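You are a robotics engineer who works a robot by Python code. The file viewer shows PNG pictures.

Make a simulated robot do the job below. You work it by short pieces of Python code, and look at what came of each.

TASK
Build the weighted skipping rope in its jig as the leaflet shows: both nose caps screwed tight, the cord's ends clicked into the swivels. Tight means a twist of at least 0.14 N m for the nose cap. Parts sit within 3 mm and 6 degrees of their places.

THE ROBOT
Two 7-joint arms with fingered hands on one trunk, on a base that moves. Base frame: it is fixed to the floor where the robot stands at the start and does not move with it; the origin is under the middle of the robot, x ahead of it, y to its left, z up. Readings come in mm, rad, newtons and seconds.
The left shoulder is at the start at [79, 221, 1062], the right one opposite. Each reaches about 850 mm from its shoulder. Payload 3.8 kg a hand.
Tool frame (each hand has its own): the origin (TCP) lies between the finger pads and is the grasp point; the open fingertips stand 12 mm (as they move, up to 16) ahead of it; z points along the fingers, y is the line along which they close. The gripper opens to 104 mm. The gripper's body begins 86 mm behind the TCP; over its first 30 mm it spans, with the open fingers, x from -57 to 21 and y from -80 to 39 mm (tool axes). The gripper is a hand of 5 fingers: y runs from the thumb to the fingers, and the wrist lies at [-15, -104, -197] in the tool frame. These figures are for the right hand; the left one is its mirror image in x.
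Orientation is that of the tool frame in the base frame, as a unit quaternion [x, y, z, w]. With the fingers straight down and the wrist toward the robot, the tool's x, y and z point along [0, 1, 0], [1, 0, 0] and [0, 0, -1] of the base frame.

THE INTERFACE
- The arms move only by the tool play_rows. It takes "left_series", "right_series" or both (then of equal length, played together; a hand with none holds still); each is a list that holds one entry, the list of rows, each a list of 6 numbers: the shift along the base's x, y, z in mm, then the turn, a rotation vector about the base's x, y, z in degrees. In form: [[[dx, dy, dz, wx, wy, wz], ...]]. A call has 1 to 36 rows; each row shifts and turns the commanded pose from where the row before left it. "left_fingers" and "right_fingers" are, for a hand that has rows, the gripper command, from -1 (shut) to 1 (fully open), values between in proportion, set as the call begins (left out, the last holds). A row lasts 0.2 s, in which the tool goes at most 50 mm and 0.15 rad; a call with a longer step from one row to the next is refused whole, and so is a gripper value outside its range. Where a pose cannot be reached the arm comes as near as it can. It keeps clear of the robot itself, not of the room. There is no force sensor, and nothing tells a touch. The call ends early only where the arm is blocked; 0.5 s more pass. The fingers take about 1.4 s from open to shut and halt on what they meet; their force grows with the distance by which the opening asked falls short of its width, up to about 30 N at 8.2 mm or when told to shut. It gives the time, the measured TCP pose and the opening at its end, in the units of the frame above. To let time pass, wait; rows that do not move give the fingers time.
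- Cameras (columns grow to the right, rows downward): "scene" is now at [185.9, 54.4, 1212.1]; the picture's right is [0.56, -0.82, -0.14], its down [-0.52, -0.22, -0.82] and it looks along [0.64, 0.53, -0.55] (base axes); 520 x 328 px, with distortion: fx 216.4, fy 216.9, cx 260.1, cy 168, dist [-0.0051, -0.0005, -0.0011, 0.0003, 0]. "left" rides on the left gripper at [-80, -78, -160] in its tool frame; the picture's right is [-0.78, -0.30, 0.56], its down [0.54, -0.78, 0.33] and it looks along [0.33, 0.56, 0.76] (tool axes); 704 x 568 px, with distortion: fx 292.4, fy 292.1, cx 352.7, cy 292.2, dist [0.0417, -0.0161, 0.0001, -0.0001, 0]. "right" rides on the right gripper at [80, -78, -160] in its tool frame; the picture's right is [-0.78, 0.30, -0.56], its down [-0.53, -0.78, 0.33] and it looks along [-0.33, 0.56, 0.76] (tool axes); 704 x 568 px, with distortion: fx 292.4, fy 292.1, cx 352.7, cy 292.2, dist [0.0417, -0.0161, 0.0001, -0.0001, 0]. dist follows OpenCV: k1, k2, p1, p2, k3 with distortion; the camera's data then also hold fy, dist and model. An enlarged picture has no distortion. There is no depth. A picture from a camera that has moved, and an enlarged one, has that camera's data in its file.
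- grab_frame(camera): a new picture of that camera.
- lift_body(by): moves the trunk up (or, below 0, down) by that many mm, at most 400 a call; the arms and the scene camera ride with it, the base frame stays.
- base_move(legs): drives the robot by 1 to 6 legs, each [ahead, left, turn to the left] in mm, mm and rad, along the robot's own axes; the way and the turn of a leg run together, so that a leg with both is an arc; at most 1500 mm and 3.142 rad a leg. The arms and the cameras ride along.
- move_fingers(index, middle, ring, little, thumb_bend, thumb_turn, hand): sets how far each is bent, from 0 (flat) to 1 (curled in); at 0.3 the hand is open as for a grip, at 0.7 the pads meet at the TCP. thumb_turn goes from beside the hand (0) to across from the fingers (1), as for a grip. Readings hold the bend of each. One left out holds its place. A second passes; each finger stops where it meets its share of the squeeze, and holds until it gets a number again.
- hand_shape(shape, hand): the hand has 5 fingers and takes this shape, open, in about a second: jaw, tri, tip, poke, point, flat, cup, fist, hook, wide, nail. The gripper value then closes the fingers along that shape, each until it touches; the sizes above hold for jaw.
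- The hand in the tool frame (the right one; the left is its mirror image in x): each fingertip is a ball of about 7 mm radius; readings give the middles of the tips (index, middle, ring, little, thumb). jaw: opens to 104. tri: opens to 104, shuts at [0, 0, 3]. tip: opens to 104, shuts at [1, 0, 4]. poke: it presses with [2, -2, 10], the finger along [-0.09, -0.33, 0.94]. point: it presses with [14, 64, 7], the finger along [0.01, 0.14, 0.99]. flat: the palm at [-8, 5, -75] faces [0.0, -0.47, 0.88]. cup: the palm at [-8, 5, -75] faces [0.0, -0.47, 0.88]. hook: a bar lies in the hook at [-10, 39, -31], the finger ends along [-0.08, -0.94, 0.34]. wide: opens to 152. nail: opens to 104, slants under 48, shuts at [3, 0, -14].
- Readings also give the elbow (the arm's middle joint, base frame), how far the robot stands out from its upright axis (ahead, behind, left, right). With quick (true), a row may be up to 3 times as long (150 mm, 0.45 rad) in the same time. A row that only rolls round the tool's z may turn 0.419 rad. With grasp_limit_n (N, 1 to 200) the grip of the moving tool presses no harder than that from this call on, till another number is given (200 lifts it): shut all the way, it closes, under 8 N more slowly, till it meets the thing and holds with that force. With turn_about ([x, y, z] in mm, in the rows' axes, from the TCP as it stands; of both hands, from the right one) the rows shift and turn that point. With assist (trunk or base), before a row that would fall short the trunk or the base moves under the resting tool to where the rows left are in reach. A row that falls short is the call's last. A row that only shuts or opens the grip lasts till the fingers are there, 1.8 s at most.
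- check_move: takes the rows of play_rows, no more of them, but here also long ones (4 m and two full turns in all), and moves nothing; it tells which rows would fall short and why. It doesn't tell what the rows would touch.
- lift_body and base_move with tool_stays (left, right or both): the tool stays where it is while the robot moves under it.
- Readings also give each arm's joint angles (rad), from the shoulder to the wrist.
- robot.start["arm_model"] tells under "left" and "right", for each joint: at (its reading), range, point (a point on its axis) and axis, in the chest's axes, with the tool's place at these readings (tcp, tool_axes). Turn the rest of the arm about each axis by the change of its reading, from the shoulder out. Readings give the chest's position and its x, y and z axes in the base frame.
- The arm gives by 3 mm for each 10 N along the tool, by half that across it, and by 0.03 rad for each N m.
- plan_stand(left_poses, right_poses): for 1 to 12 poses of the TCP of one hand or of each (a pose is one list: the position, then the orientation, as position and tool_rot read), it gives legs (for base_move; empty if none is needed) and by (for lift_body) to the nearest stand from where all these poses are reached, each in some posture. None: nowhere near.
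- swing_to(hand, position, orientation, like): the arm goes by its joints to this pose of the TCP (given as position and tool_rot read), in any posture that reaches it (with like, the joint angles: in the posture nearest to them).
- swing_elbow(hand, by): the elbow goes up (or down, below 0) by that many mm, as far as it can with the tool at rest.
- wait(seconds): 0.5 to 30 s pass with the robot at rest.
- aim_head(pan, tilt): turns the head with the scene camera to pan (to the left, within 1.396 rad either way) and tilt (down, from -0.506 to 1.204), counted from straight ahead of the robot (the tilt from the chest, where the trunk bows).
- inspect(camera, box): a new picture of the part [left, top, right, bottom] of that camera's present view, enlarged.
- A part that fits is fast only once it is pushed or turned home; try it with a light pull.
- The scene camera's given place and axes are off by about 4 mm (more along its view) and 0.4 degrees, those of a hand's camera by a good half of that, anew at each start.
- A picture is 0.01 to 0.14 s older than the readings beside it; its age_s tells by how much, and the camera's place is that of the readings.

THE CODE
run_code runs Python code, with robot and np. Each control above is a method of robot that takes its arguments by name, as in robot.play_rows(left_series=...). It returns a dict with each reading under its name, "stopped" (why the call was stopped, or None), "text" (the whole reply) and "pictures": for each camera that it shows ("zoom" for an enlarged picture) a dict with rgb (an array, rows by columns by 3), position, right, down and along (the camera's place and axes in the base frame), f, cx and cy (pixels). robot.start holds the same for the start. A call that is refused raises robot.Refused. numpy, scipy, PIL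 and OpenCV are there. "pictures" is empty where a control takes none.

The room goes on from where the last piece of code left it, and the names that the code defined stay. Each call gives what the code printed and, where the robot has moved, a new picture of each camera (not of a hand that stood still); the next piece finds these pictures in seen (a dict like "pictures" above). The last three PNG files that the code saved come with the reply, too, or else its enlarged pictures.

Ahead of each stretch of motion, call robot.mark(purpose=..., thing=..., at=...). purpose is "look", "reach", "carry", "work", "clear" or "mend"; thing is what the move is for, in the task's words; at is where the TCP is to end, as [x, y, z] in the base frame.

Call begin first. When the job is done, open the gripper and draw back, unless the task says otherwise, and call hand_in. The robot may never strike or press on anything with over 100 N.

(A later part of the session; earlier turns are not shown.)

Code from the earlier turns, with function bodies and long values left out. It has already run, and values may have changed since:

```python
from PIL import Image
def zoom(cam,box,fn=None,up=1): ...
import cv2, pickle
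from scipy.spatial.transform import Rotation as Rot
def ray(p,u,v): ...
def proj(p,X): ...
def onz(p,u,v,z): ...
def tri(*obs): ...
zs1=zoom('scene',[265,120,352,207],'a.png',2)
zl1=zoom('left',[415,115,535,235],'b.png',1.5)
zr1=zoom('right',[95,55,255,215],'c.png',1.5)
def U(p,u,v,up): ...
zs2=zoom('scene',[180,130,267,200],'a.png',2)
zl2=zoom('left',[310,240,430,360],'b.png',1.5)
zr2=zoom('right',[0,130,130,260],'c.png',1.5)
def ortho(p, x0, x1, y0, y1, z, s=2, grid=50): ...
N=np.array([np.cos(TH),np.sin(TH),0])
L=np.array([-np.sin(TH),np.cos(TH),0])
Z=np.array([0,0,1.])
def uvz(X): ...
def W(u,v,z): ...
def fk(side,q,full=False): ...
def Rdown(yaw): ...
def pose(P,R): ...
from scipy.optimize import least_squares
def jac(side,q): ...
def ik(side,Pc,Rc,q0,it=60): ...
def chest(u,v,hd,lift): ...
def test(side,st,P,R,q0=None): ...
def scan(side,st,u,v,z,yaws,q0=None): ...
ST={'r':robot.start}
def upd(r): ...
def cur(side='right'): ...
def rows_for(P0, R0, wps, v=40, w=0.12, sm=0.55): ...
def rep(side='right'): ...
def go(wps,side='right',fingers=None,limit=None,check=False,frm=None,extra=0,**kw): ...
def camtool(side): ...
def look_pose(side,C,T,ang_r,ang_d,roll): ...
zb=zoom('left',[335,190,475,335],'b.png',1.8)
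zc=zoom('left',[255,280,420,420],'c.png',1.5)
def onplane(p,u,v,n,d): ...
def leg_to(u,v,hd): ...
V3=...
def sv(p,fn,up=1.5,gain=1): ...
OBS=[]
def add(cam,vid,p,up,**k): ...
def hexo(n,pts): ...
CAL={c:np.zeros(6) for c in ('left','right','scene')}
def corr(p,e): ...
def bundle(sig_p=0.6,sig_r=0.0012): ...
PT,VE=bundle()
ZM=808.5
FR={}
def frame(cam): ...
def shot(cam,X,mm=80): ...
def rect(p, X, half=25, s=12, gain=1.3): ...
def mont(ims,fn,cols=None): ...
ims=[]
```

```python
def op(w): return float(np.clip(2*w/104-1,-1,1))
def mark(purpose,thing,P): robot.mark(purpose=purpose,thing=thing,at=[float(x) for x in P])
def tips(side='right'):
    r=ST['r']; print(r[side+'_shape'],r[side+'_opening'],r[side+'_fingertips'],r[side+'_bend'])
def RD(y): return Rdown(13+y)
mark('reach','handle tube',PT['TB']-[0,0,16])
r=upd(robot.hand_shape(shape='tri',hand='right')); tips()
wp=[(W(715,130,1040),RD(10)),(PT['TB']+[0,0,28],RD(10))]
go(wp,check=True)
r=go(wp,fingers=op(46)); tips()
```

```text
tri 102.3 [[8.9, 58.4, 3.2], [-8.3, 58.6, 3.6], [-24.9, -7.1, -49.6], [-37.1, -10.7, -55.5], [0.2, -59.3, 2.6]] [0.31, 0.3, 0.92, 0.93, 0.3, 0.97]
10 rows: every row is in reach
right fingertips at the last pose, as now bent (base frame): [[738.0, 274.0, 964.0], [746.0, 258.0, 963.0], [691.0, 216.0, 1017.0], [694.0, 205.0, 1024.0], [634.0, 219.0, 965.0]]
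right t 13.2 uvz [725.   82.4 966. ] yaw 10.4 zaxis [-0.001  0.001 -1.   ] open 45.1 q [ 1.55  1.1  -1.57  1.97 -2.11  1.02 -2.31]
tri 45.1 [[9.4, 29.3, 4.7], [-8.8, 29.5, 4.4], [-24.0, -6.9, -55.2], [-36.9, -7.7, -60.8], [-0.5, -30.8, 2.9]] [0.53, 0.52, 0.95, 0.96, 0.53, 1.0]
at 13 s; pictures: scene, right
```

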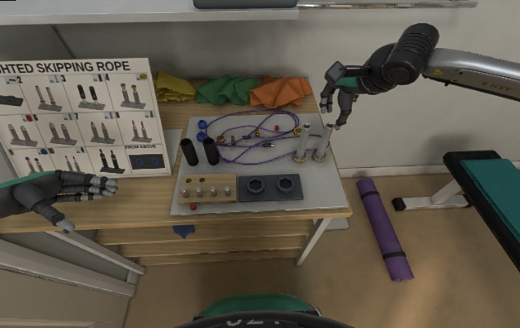

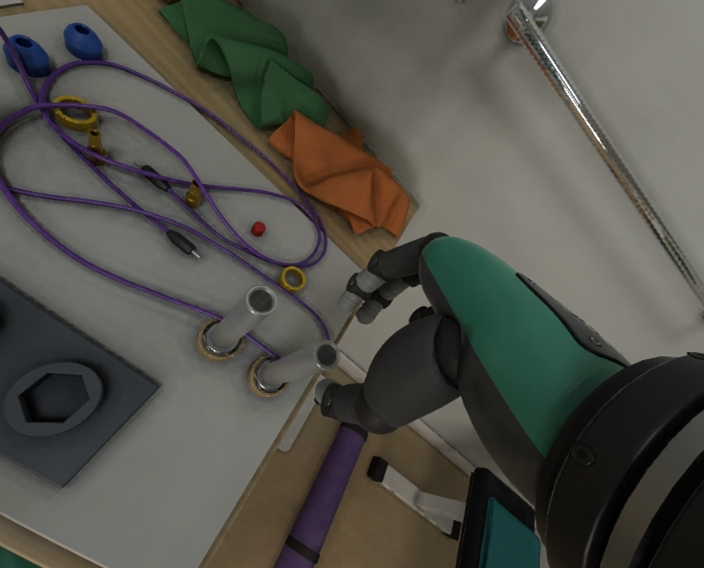

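```python
def circ(X,r,ax=Z,n=48):
    ax=np.array(ax,float)/np.linalg.norm(ax); a=np.cross(ax,L if abs(ax@L)<.9 else N);a/=np.linalg.norm(a);b=np.cross(ax,a); t=np.linspace(0,2*np.pi,n)
    return np.array(X)+r*(np.outer(np.cos(t),a)+np.outer(np.sin(t),b))
def draw(p,curves=(),up=1.5,gain=1.3,fn=None,dots=True):
    a=np.clip(p['rgb']*float(gain),0,255).astype(np.uint8); im=cv2.resize(a,None,fx=up,fy=up,interpolation=cv2.INTER_CUBIC)
    cols=[(0,255,0),(255,0,255),(0,255,255),(255,255,0)]
    for k,c in enumerate(curves):
        col=cols[0]
        if isinstance(c,tuple): c,ci=c; col=cols[ci]
        uv=(np.atleast_2d(proj(p,c))+.5)*up-.5
        for x,y in uv:
            if abs(x)<1e4 and abs(y)<1e4: cv2.circle(im,(int(round(x*8)),int(round(y*8))),8,col,-1,cv2.LINE_AA,3)
    if fn: Image.fromarray(im).save(fn)
    return im
def tipW(side='right'):
    P,R=cur(side); return P+R.apply(np.array(ST['r'][side+'_fingertips']))
def tipc(p,side='right',idx=(0,1,4)): return [(circ(t,7,t-p['position'],24),2) for t in tipW(side)[list(idx)]]
cv_=[circ(PT['TB'],11),circ(PT['TA'],11)]
V4={}
for c,fn in zip(('right','left','scene'),'abc'):
    p=shot(c,PT['TB']+[0,15,10],95); V4[c]=p; draw(p,cv_+tipc(p),1.5 if c!='scene' else 2,fn=fn+'.png')
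V4['r2']=robot.inspect(camera='right',box=[0,330,170,470])['pictures']['zoom']
V4['r3']=robot.inspect(camera='right',box=[0,10,320,300])['pictures']['zoom']
```

```text
at 13 s; pictures: a.png, b.png, c.png
```

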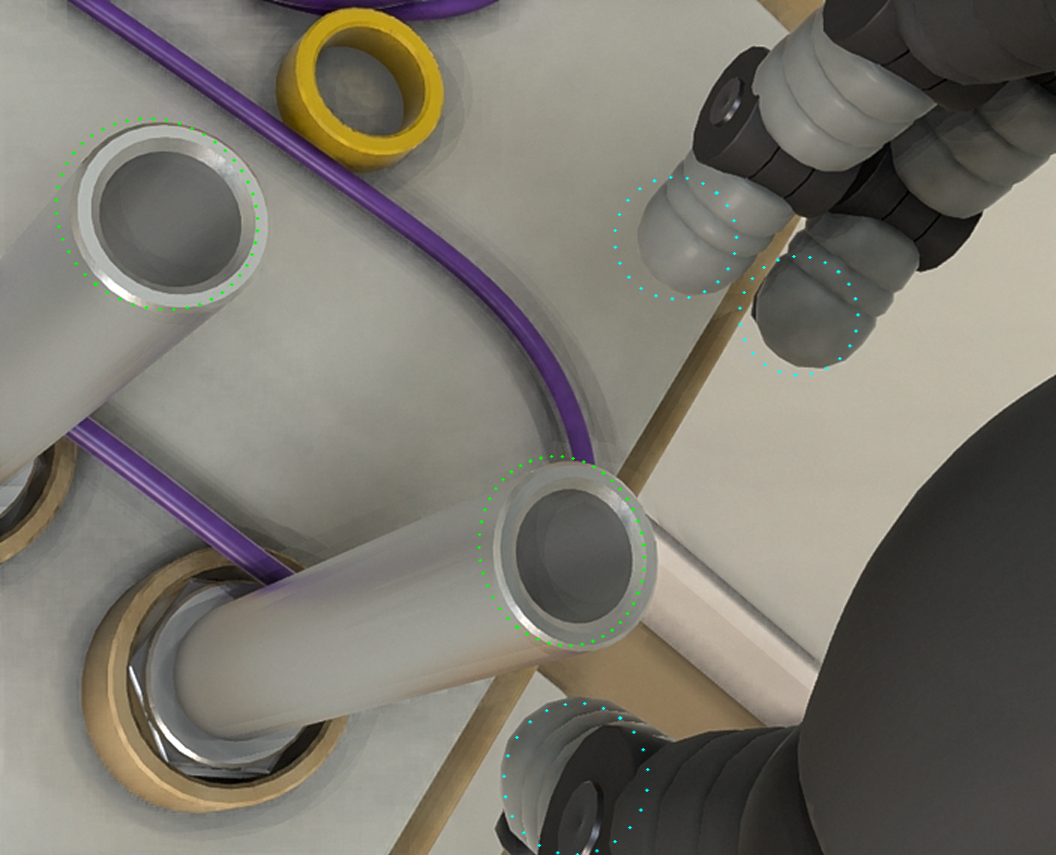

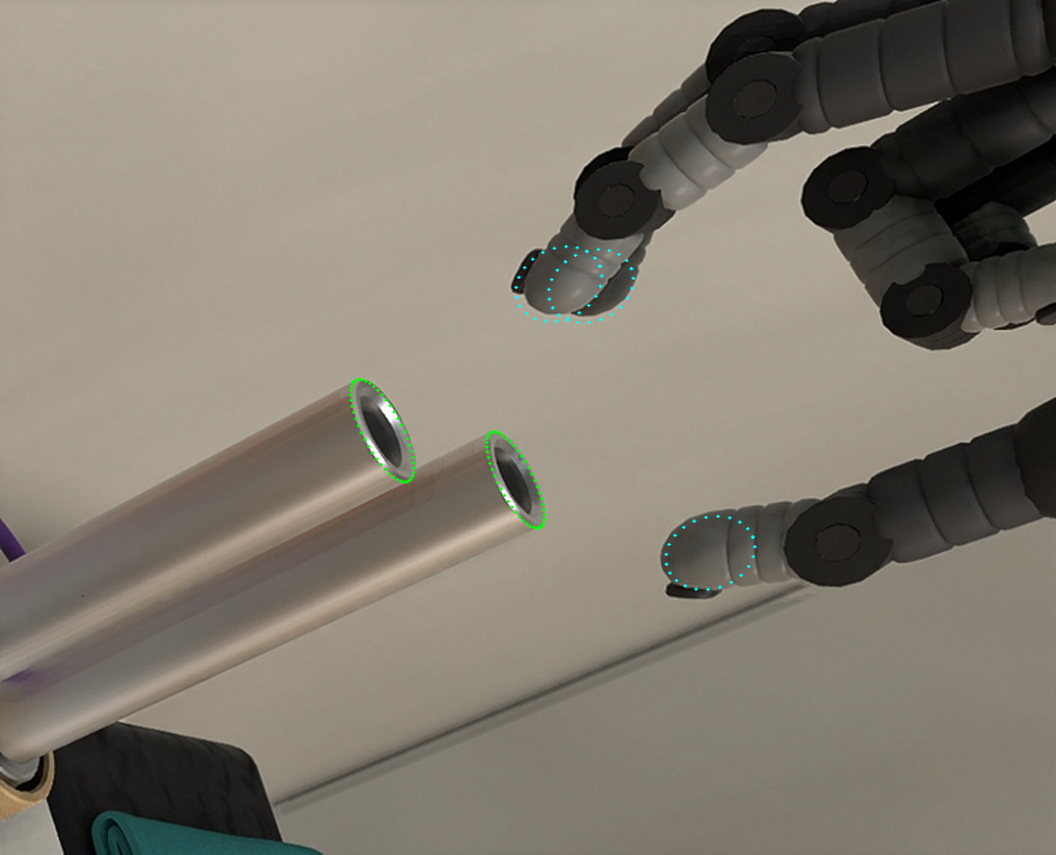

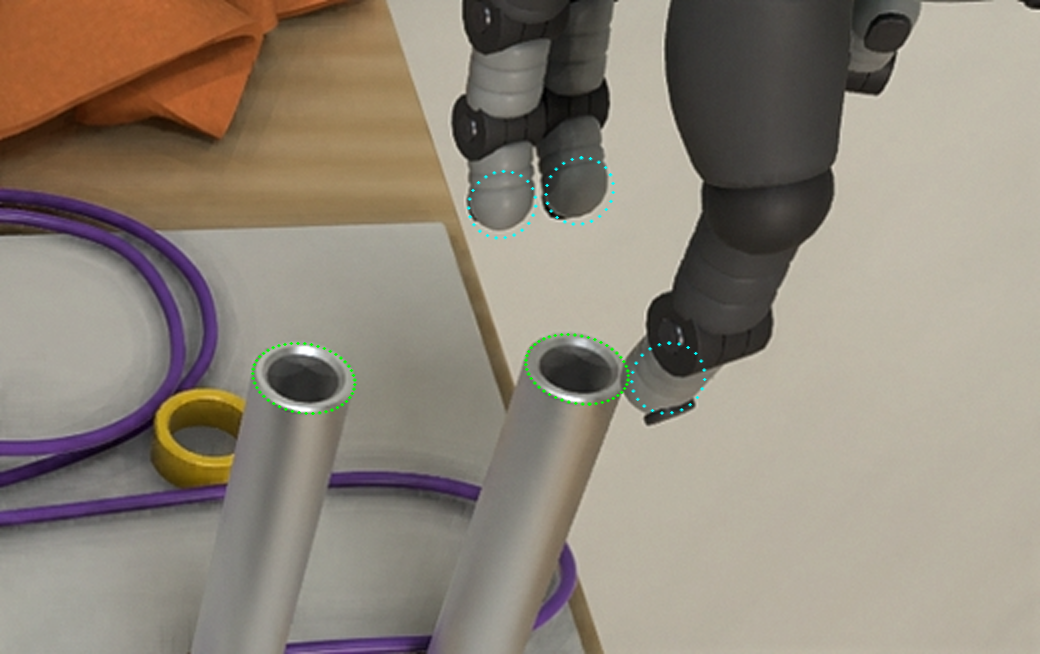

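```python
def shot(cam,X,mm=80):
    p=frame(cam); X=np.array(X,float); uv=proj(p,X); H_,W_=p['rgb'].shape[:2]
    d=X-p['position']; dep=d@p['along']; cs=dep/np.linalg.norm(d)
    h=max(mm*p['f']/dep/cs**0.5/2,H_/12); w=h*W_/H_
    l=min(max(uv[0]-w,0),max(0,W_-2*w)); t=min(max(uv[1]-h,0),max(0,H_-2*h))
    box=[int(l),int(t),int(min(W_,l+2*w+1)),int(min(H_,t+2*h+1))]
    raw=robot.inspect(camera=cam,box=box)['pictures']['zoom']; q=corr(raw,CAL[cam]); q['cam']=cam; q['raw']=raw; return q
V4['right']=shot('right',PT['TB']+[0,15,10],95)
sv(V4['r2'],'a.png',1.5,1.6); sv(V4['r3'],'b.png',2,1.3)
```

```text
at 13 s; pictures: a.png, b.png
```

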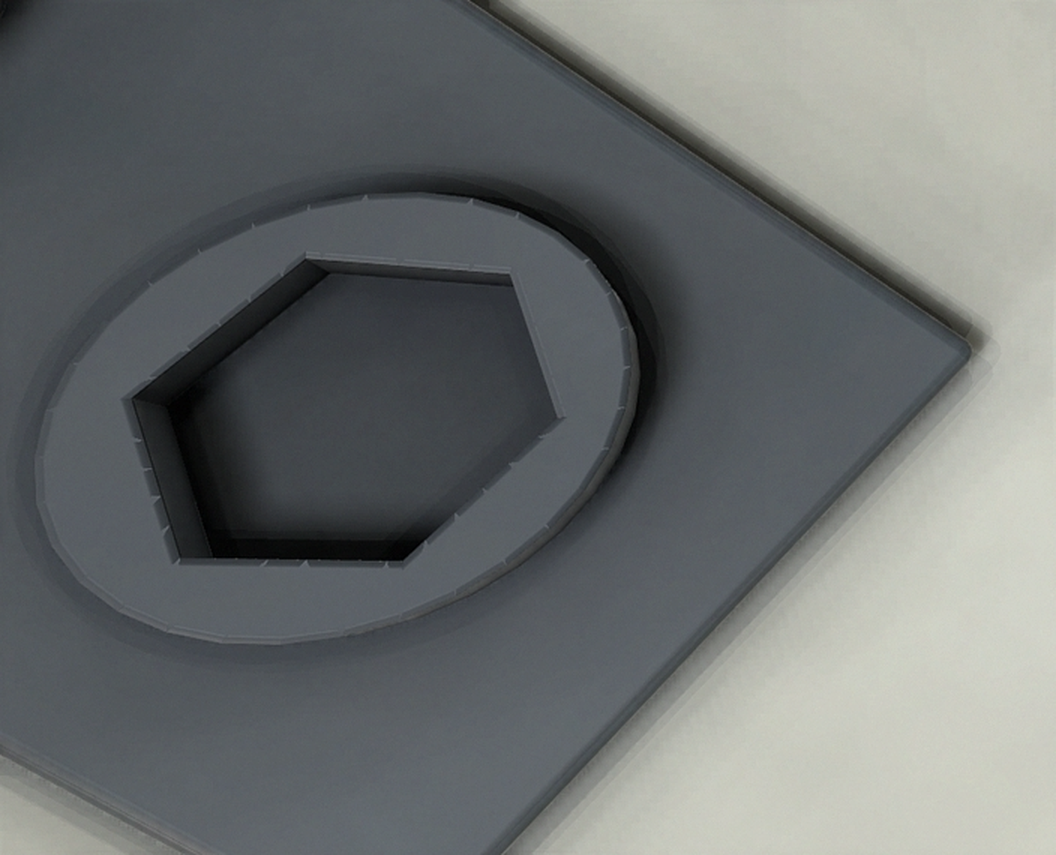

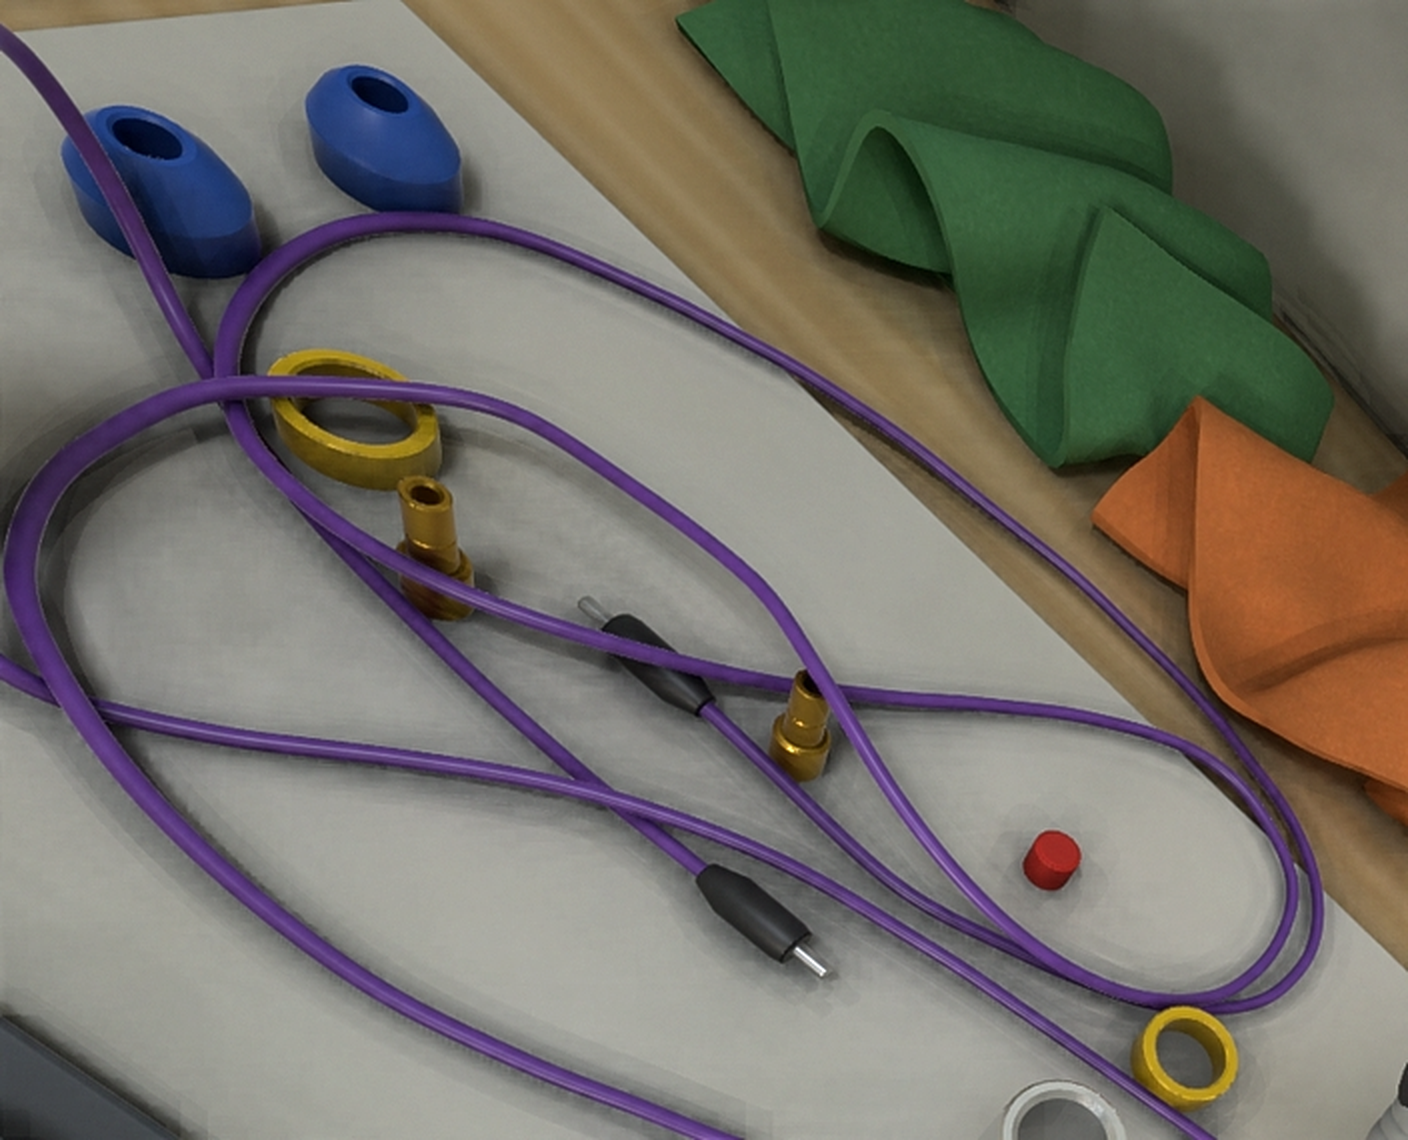

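```python
add('right',4,V4['right']['raw'],1.5,TA=(169,216),TB=(576,555),R1=(369,82))
add('right',4,V4['r2'],1.5,**hexo('J2',[(513,270),(561,418),(405,564),(177,561),(128,399),(307,256)]))
add('right',4,V4['r3'],2,C1=(379,94),C2=(147,137),V2=(425,494),V1=(812,683),P1=(1057,850),R1=(1190,1047),R2=(352,396),E2p=(828,971),E1p=(585,602))
PT,VE=bundle()
for n,X in PT.items():
    if n[0]!='J': print(n,uvz(X),end='; ')
for j in ('J1','J2'):
    PT[j]=np.array([PT[j+c] for c in 'abcdef']).mean(0); print(j,uvz(PT[j]))
p=shot('right',PT['TB']+[0,15,10],95); draw(p,[circ(PT['TB'],11),circ(PT['TA'],11),circ(PT['TB'],7.5),circ(PT['TB']-[0,0,114],15)]+tipc(p),fn='a.png')
P,R=cur(); print(R.inv().apply(FR['right']['position']-P))
```

```text
left [-1.6  -3.37 -0.39] [-0.095  0.156  0.153] sd [1.1 1.3 1.3] [0.08 0.1  0.1 ]
right [-1.07 -0.11  1.85] [-0.156  0.254 -0.003] sd [1.2 1.  1.2] [0.09 0.1  0.1 ]
scene [-0.76  3.22 12.32] [-0.223  0.069 -0.277] sd [1.5 1.4 1.4] [0.12 0.12 0.11]
('left', 0) [-1.2 -0.3 -0.8 -0.1 -0.6 -0. ]
('left', 1) [ 1.   0.1  0.3 -0.1  0.4 -0.1]
('left', 3) [ 0.  -0.1  0.4  0.1  0.4  0.2]
('right', 0) [ 0.4  0.3  0.  -0.2  0.2 -0.2]
('right', 3) [ 0.5 -0.4 -0.5  0.6  0.6  0.8]
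('right', 4) [-1.2  0.   0.6 -0.6 -0.5 -0.5]
('scene', 0) [-0.1 -0.   0.6 -0.1 -0.   0.3]
('scene', 3) [ 0.   0.1 -0.4 -0.   0.1 -0.4]
rms px 1.06 max 11.1
Bbl [669.5 474.9 824.9]; Bbr [669.2 327.8 825.4]; Bfl [584.7 475.1 824.5]; Bfr [584.2 327.1 824.6]; C1 [878.2 444.3 831.6]; C2 [820.5 441.3 831.7]; E1p [812.8 319.3 816.6]; E2p [777.6 211.4 815. ]; H1 [649.5 455.7 825.4]; H2 [649.6 419.6 825.3]; P1 [852.  195.8 822.1]; P2 [575.1 437.2 823. ]; R1 [830.4 126.6 821. ]; R2 [809.8 380.6 822.4]; S1 [724.2 455.8 896.9]; S2 [724.  396.2 897. ]; TA [724.4 141.1 938.5]; TB [724.4  81.  938.8]; V1 [822.1 262.1 844.9]; V2 [790.8 338.6 844.8]; W1 [604.5 455.5 852.7]; W2 [604.6 419.6 852.5]; W3 [604.8 383.6 852.5]; W4 [604.7 347.6 852.8]; J1 [624.5 275.7 831.6]
J2 [624.6 195.5 831.3]
[  79.0694791   -77.96775601 -160.18257239]
at 13 s; pictures: a.png
```

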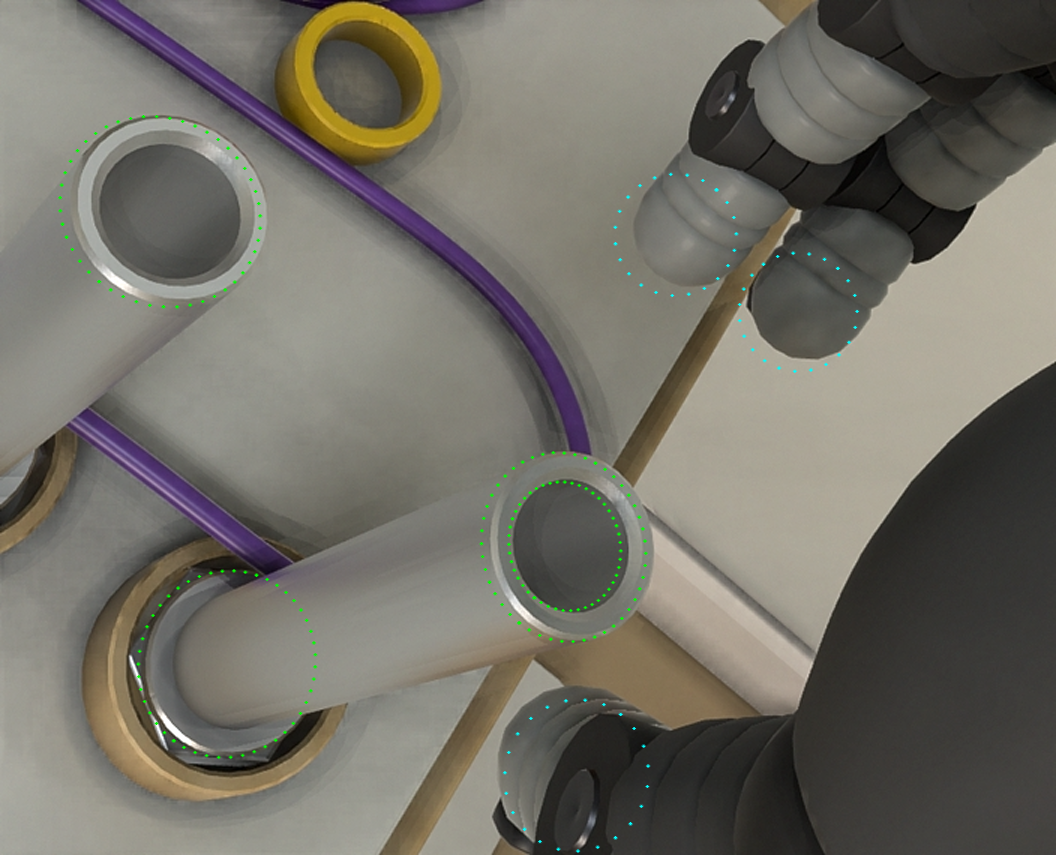

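```python
CMD={}
_go=go
def go(wps,side='right',usecmd=True,**kw):
    frm=CMD.get(side) if usecmd else None
    r=_go(wps,side=side,frm=frm,**kw)
    if r is not None:
        R=[w[1] for w in wps if w[1] is not None]
        R=R[-1] if R else (frm or cur(side))[1]
        CMD[side]=(np.array(wps[-1][0],float),R)
        if r.get('stopped'): CMD.pop(side)
        else:
            P,Rm=cur(side); print('  read-cmd',uvz(P-CMD[side][0]),np.round((Rm*R.inv()).as_rotvec(degrees=True),2))
    return r
def grip(w,limit=None,side='right',n=1):
    a={side+'_series':[[[0.]*6]*n],side+'_fingers':(-1. if w is None else op(w))}
    if limit: a['grasp_limit_n']=limit
    r=upd(robot.play_rows(**a)); rep(side); tips(side); return r
CMD['right']=(PT['TB']+[0,0,28],RD(10))
G=PT['TB']-[0,0,14]-RD(10).apply([0,1.0,0])
mark('reach','handle tube',G)
go([(G,None)],v=25); grip(None,18)
cv_=[circ(PT['TB'],10.8),circ(PT['TA'],10.8),circ(PT['TB']-[0,0,114],15)]
for c,fn in zip(('right','left'),'ab'):
    p=shot(c,PT['TB']+[0,0,-30],120); draw(p,cv_+tipc(p),1.5,fn=fn+'.png')
```

```text
right t 14.2 uvz [725.4  81.6 923.8] yaw 10.4 zaxis [-0.001  0.001 -1.   ] open 45.1 q [ 1.47  1.08 -1.6   1.94 -2.21  0.95 -2.26]
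  read-cmd [ 1.9  0.8 -1. ] [0.06 0.1  0.41]
right t 15.9 uvz [725.3  81.3 923.9] yaw 10.4 zaxis [-0.001  0.001 -1.   ] open 14.4 q [ 1.47  1.09 -1.6   1.95 -2.21  0.95 -2.26]
tri 14.4 [[8.9, 9.9, 4.2], [-8.3, 13.9, 3.9], [-25.9, -7.2, -57.0], [-37.3, -7.6, -62.8], [-0.1, -16.2, 2.8]] [0.68, 0.65, 0.96, 0.97, 0.63, 1.0]
at 16 s; pictures: scene, right, a.png, b.png
```

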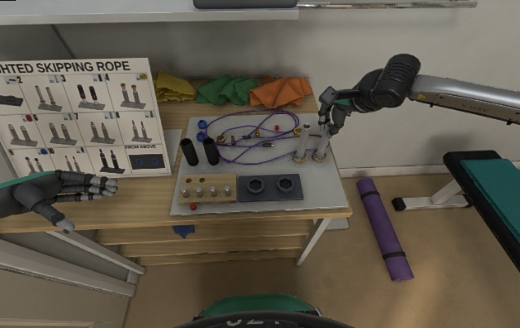

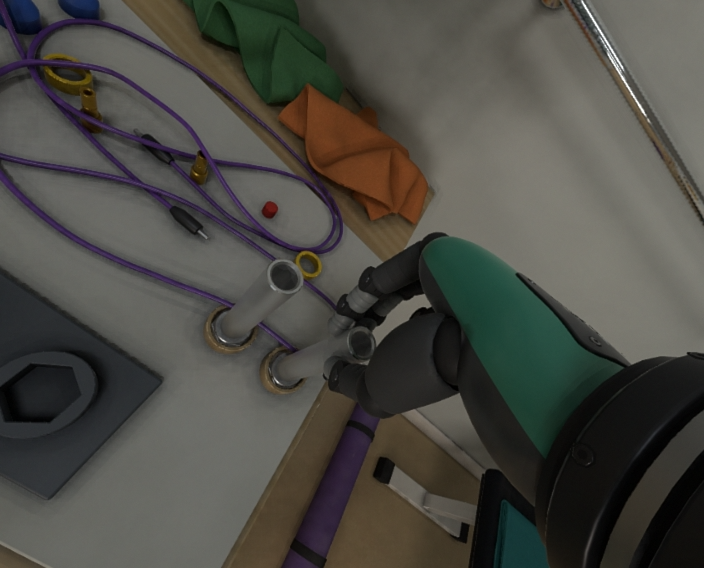

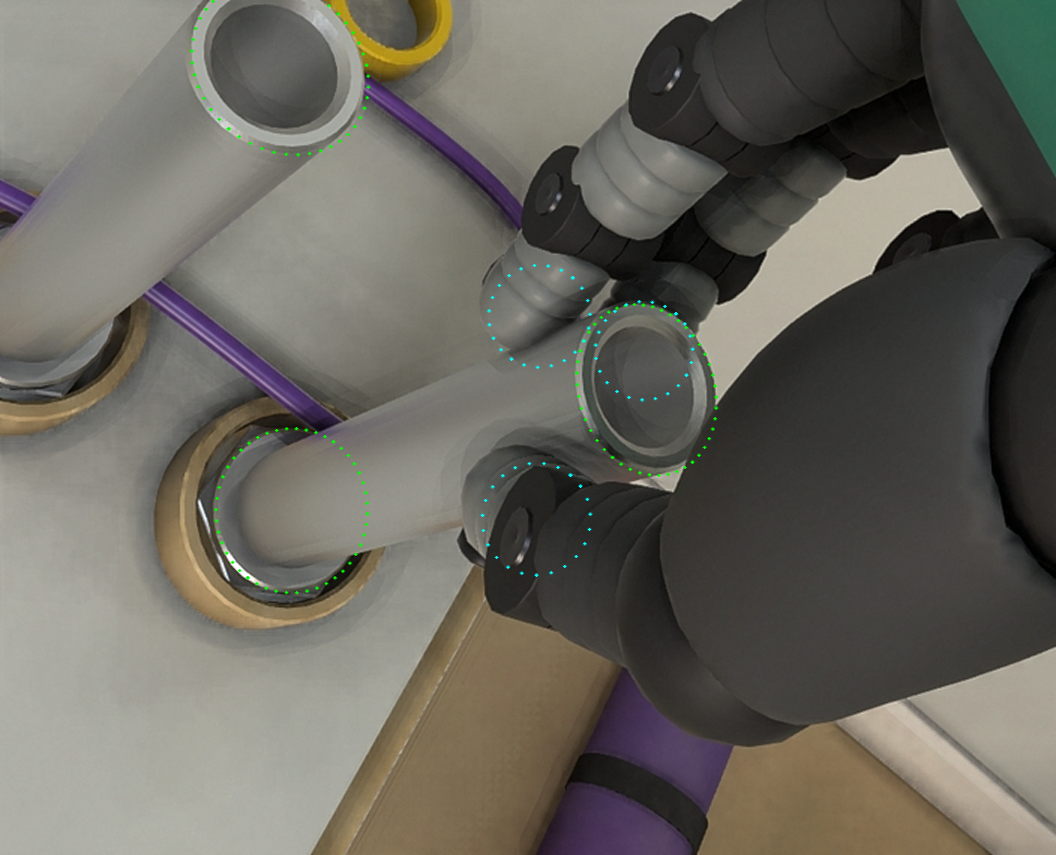

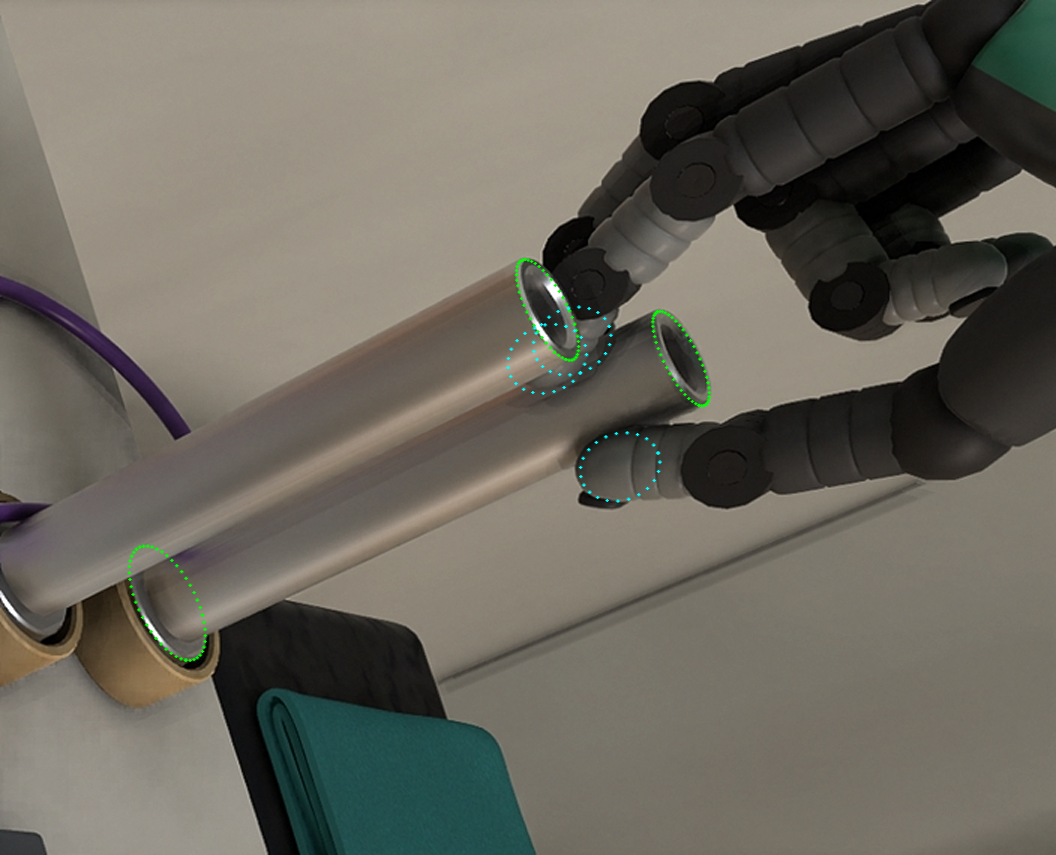

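```python
CMD['right']=(W(725.2,81.5,924.0),RD(10.4))
P0=CMD['right'][0]; d=PT['J1']-PT['TB']; d[2]=0
H=P0+d+[0,0,28]
mark('carry','handle tube',P0+d+[0,0,8])
go([(P0+[0,0,26],None,14),(P0+W(-65,15,42),None,30),(H+W(0,-25,10),None),(H,None,15)])
def hexc(X,r,a0=0,n=8):
    v=[X+r*(np.cos(np.radians(a0+60*k))*N+np.sin(np.radians(a0+60*k))*L) for k in range(7)]
    return np.vstack([np.linspace(v[k],v[k+1],n,endpoint=False) for k in range(6)])
B=PT['J1']+[0,0,ZM+28-831.6]
cv_=[(hexc(PT['J1'],18.2),1),hexc(B,17.3),hexc(B+[0,0,12],17.3),circ(B+[0,0,130],10.8)]
for c,fn in zip(('right','left','scene'),'abc'):
    p=shot(c,PT['J1']+[0,0,10],70); V4[c]=p; draw(p,cv_,1.5 if c!='scene' else 2,1.6,fn=fn+'.png')
```

```text
right t 18.7 uvz [626.2 276.8 952.8] yaw 10.2 zaxis [-0.001  0.001 -1.   ] open 12.2 q [ 1.53  0.63 -1.62  2.17 -2.37  1.4  -1.71]
  read-cmd [0.9 0.6 0.8] [ 0.06  0.1  -0.24]
at 19 s; pictures: scene, right, a.png, b.png, c.png
```

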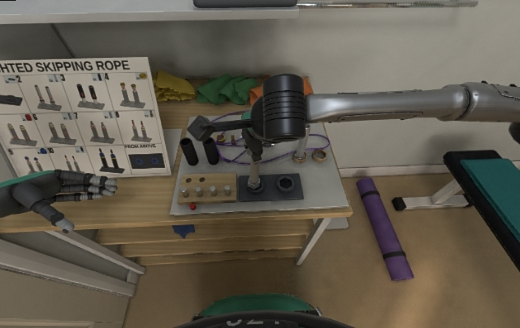

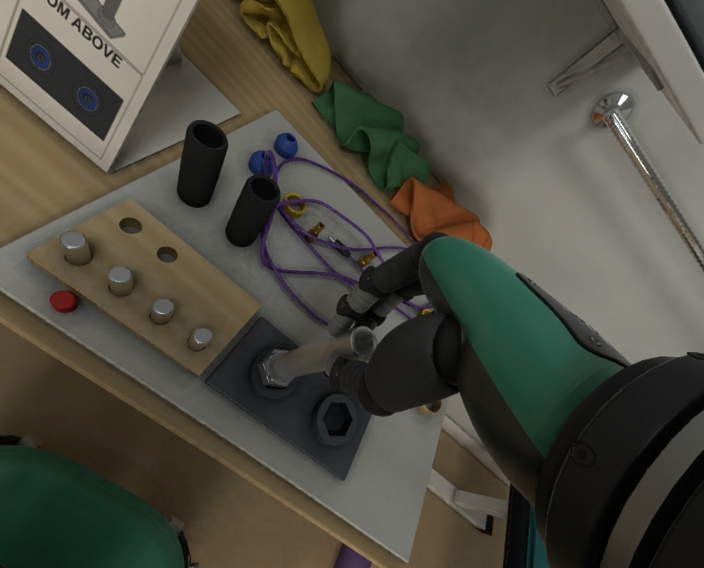

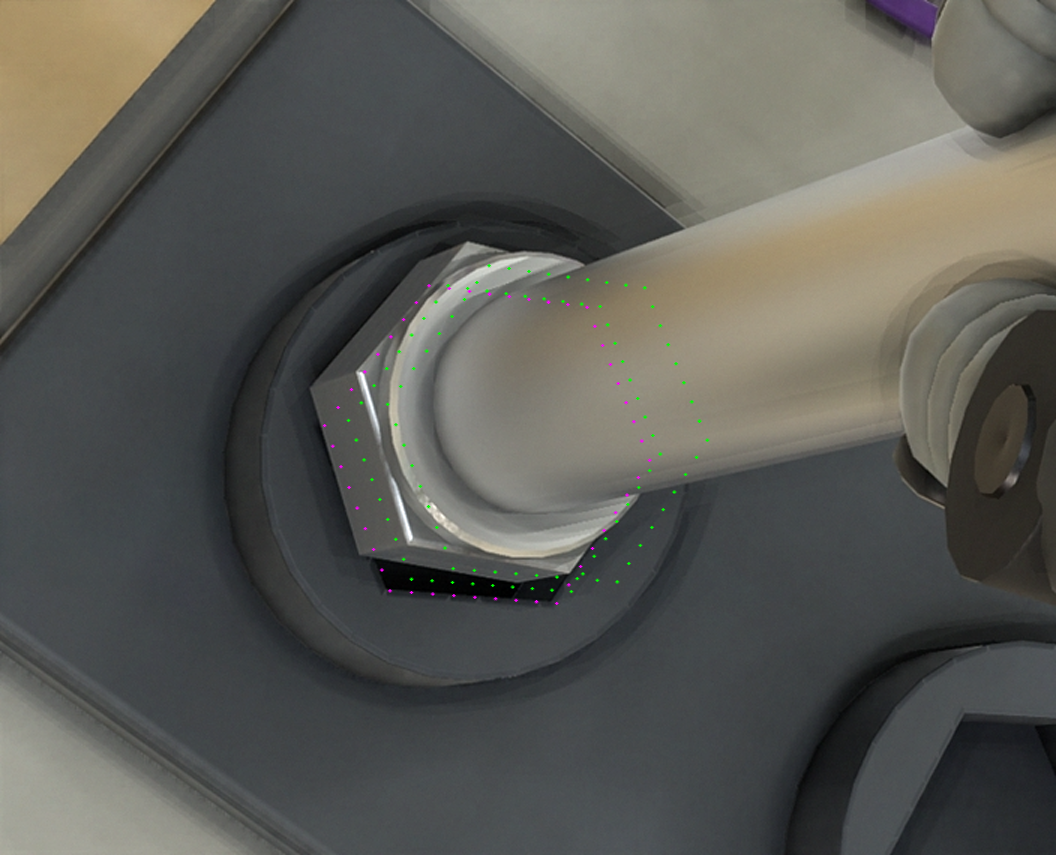

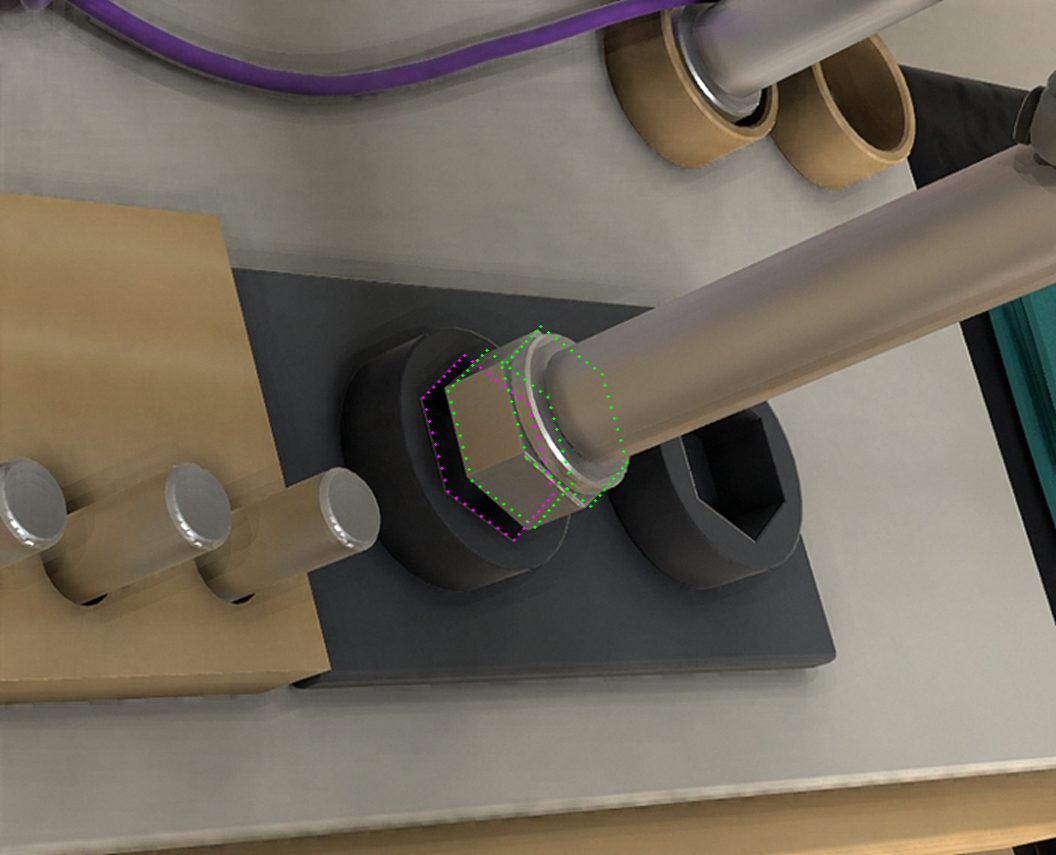

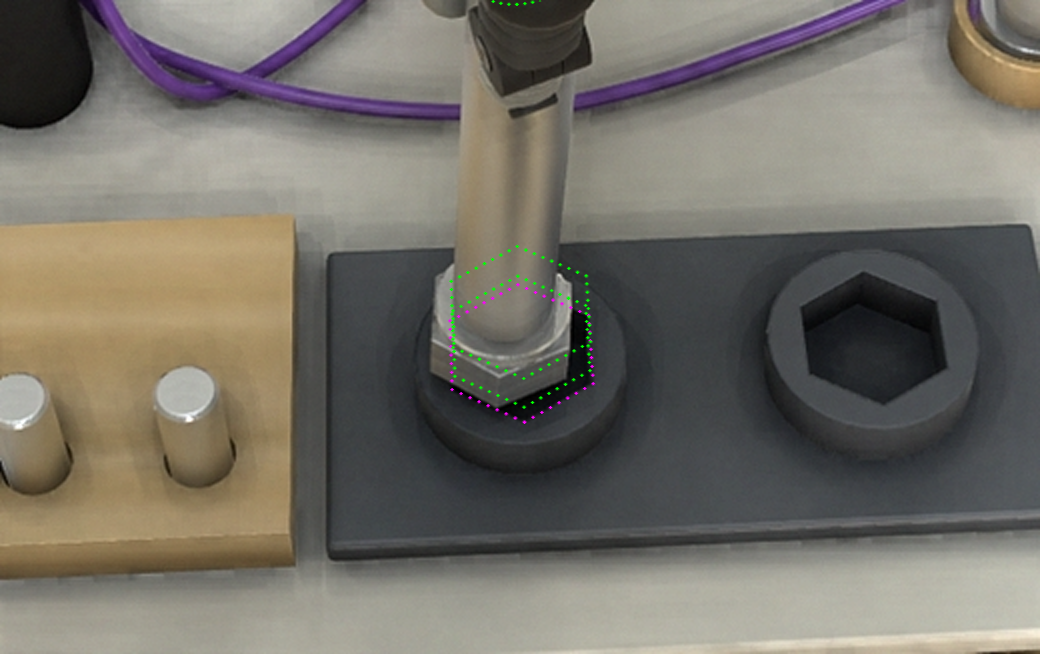

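```python
pt=shot('right',PT['J1']+[0,0,137],50); draw(pt,[circ(B+[0,0,130],10.8),circ(B+[0,0,130],7.7)]+tipc(pt),1.5,1.6,fn='a.png')
pl=shot('left',PT['J1']+[0,0,125],50); draw(pl,[circ(B+[0,0,130],10.8)]+tipc(pl),1.5,1.6,fn='b.png'); tips()
def hexv(r,z): return np.array([r*(np.cos(np.radians(60*k))*N+np.sin(np.radians(60*k))*L)+z*Z for k in range(6)])
def fitrigid(obs,model,X0,R0=Rot.identity(),wr=1e-3):
    # obs: (pic,up,[(idx,u,v)...]); model points about the origin
    def res(x):
        M=X0+x[:3]+(Rot.from_rotvec(x[3:6])*R0).apply(model); o=[]
        for p,up,pk in obs:
            for i,u,v in pk: o+=list(proj(p,M[i])-[(u+.5)/up-.5,(v+.5)/up-.5])
        return np.r_[o,x[3:6]*wr]
    s=least_squares(res,np.zeros(6),x_scale=[1,1,1,.01,.01,.01]); print('rms',s.fun.std().round(2))
    return X0+s.x[:3],Rot.from_rotvec(s.x[3:6])*R0
TUBE=np.vstack([hexv(17.3,0),hexv(17.3,12),[[0,0,130]]])
obs=[(V4['right'],1.5,[(2,311,388),(3,360,553),(4,519,582),(8,358,372),(9,409,545),(7,469,243),(10,571,573)]),
(V4['left'],1.5,[(1,445,388),(2,467,479),(3,527,528),(7,501,362),(8,525,455),(9,585,507)]),
(V4['scene'],2,[(2,431,369),(3,497,407),(4,566,383),(8,432,341),(9,498,379),(10,567,354)])]
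Xb,Rb=fitrigid(obs,TUBE,B); print(uvz(Xb-B),uvz(Rb.as_rotvec(degrees=True)))
```

```text
tri 12.2 [[8.8, 8.6, 3.0], [-9.2, 13.2, 4.0], [-24.7, -4.5, -66.0], [-37.4, -6.1, -71.0], [0.4, -14.6, 3.0]] [0.7, 0.65, 1.0, 1.0, 0.64, 1.0]
rms 0.78
[-1.7  4.9  1.8] [ 3.7  1.6 -4.3]
at 19 s; pictures: a.png, b.png
```

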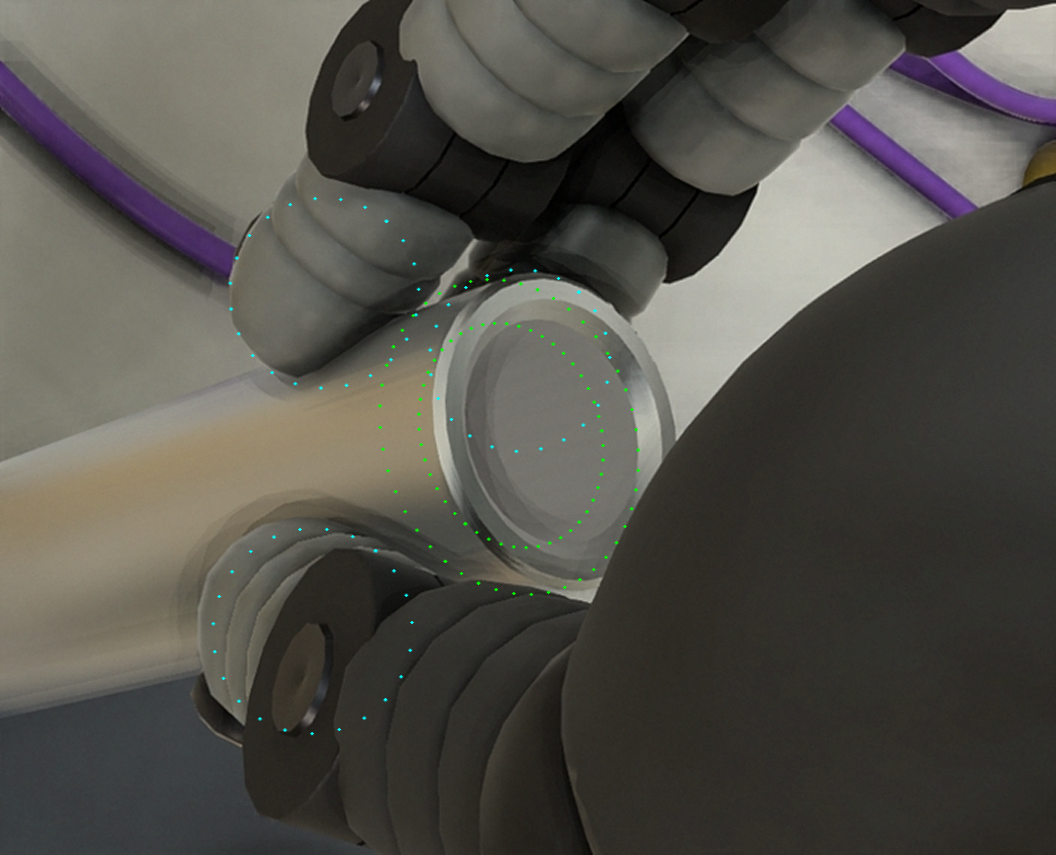

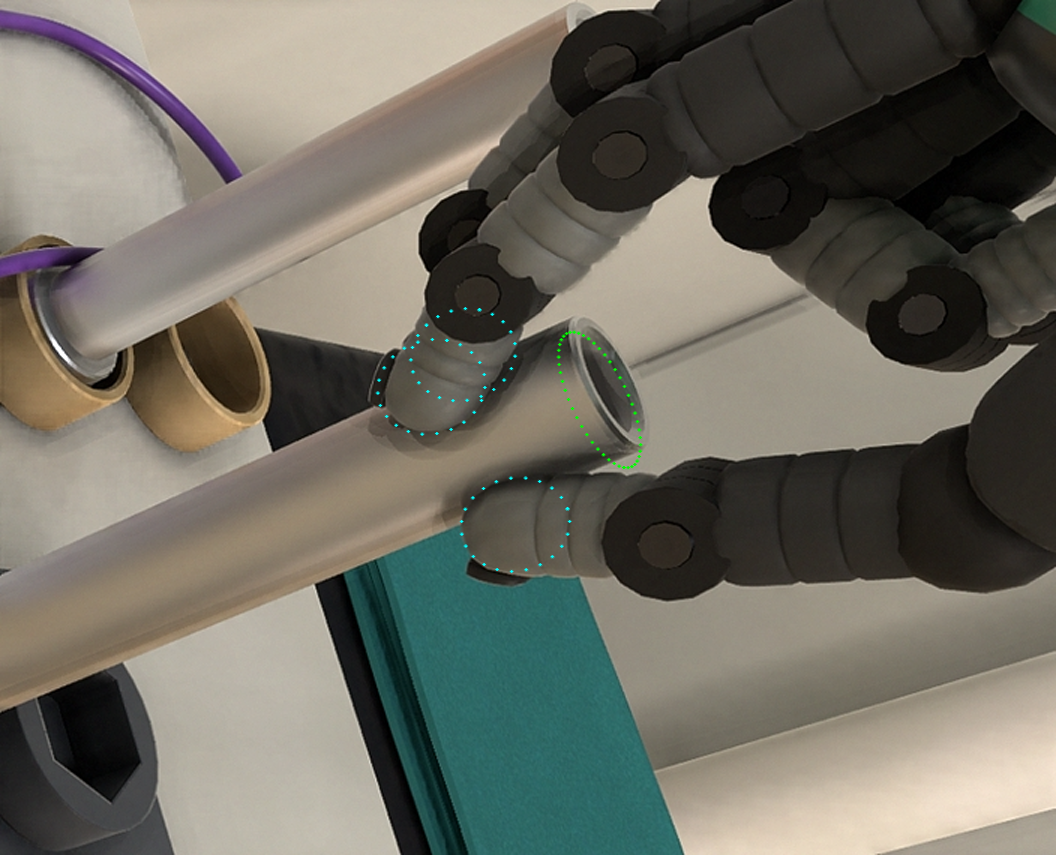

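```python
obs+=[(pt,1.5,[(12,555,425)]),(pl,1.5,[(12,607,385)])]
Xb,Rb=fitrigid(obs,TUBE,B); print(uvz(Xb-B),uvz(Rb.as_rotvec(degrees=True)))
def retarget(X,Rp,Xt,side='right'):
    # hand pose that puts the part's point X (attitude error Rp) at Xt, upright
    P,R=CMD[side]; Rc=Rp.inv(); return Xt+Rc.apply(P-X),Rc*R
Bt=PT['J1']+[0,0,2.0]
P1,R1=retarget(Xb,Rb,Bt)
go([(P1,R1)],v=8,w=0.04); tips()
cv_=[(hexc(PT['J1'],18.2),1),hexc(Bt,17.3),hexc(Bt+[0,0,12],17.3),circ(Bt+[0,0,130],10.8)]
for c,fn in zip(('right','left','scene'),'abc'):
    p=shot(c,PT['J1']+[0,0,10],70); V4[c]=p; draw(p,cv_,1.5 if c!='scene' else 2,1.6,fn=fn+'.png')
```

```text
rms 0.95
[-1.7  4.8  1.6] [ 2.9  1.7 -4.5]
right t 19.9 uvz [623.  277.8 950.3] yaw 14.8 zaxis [ 0.026 -0.048 -0.999] open 11.7 q [ 1.54  0.62 -1.65  2.17 -2.39  1.4  -1.78]
  read-cmd [-0.7  0.6  2.7] [-0.01  0.3  -0.21]
tri 11.7 [[8.8, 8.6, 3.0], [-9.2, 13.2, 4.0], [-24.3, -4.4, -65.0], [-37.4, -6.1, -71.0], [0.4, -14.6, 3.0]] [0.69, 0.65, 1.0, 1.0, 0.64, 1.0]
at 20 s; pictures: scene, right, a.png, b.png, c.png
```

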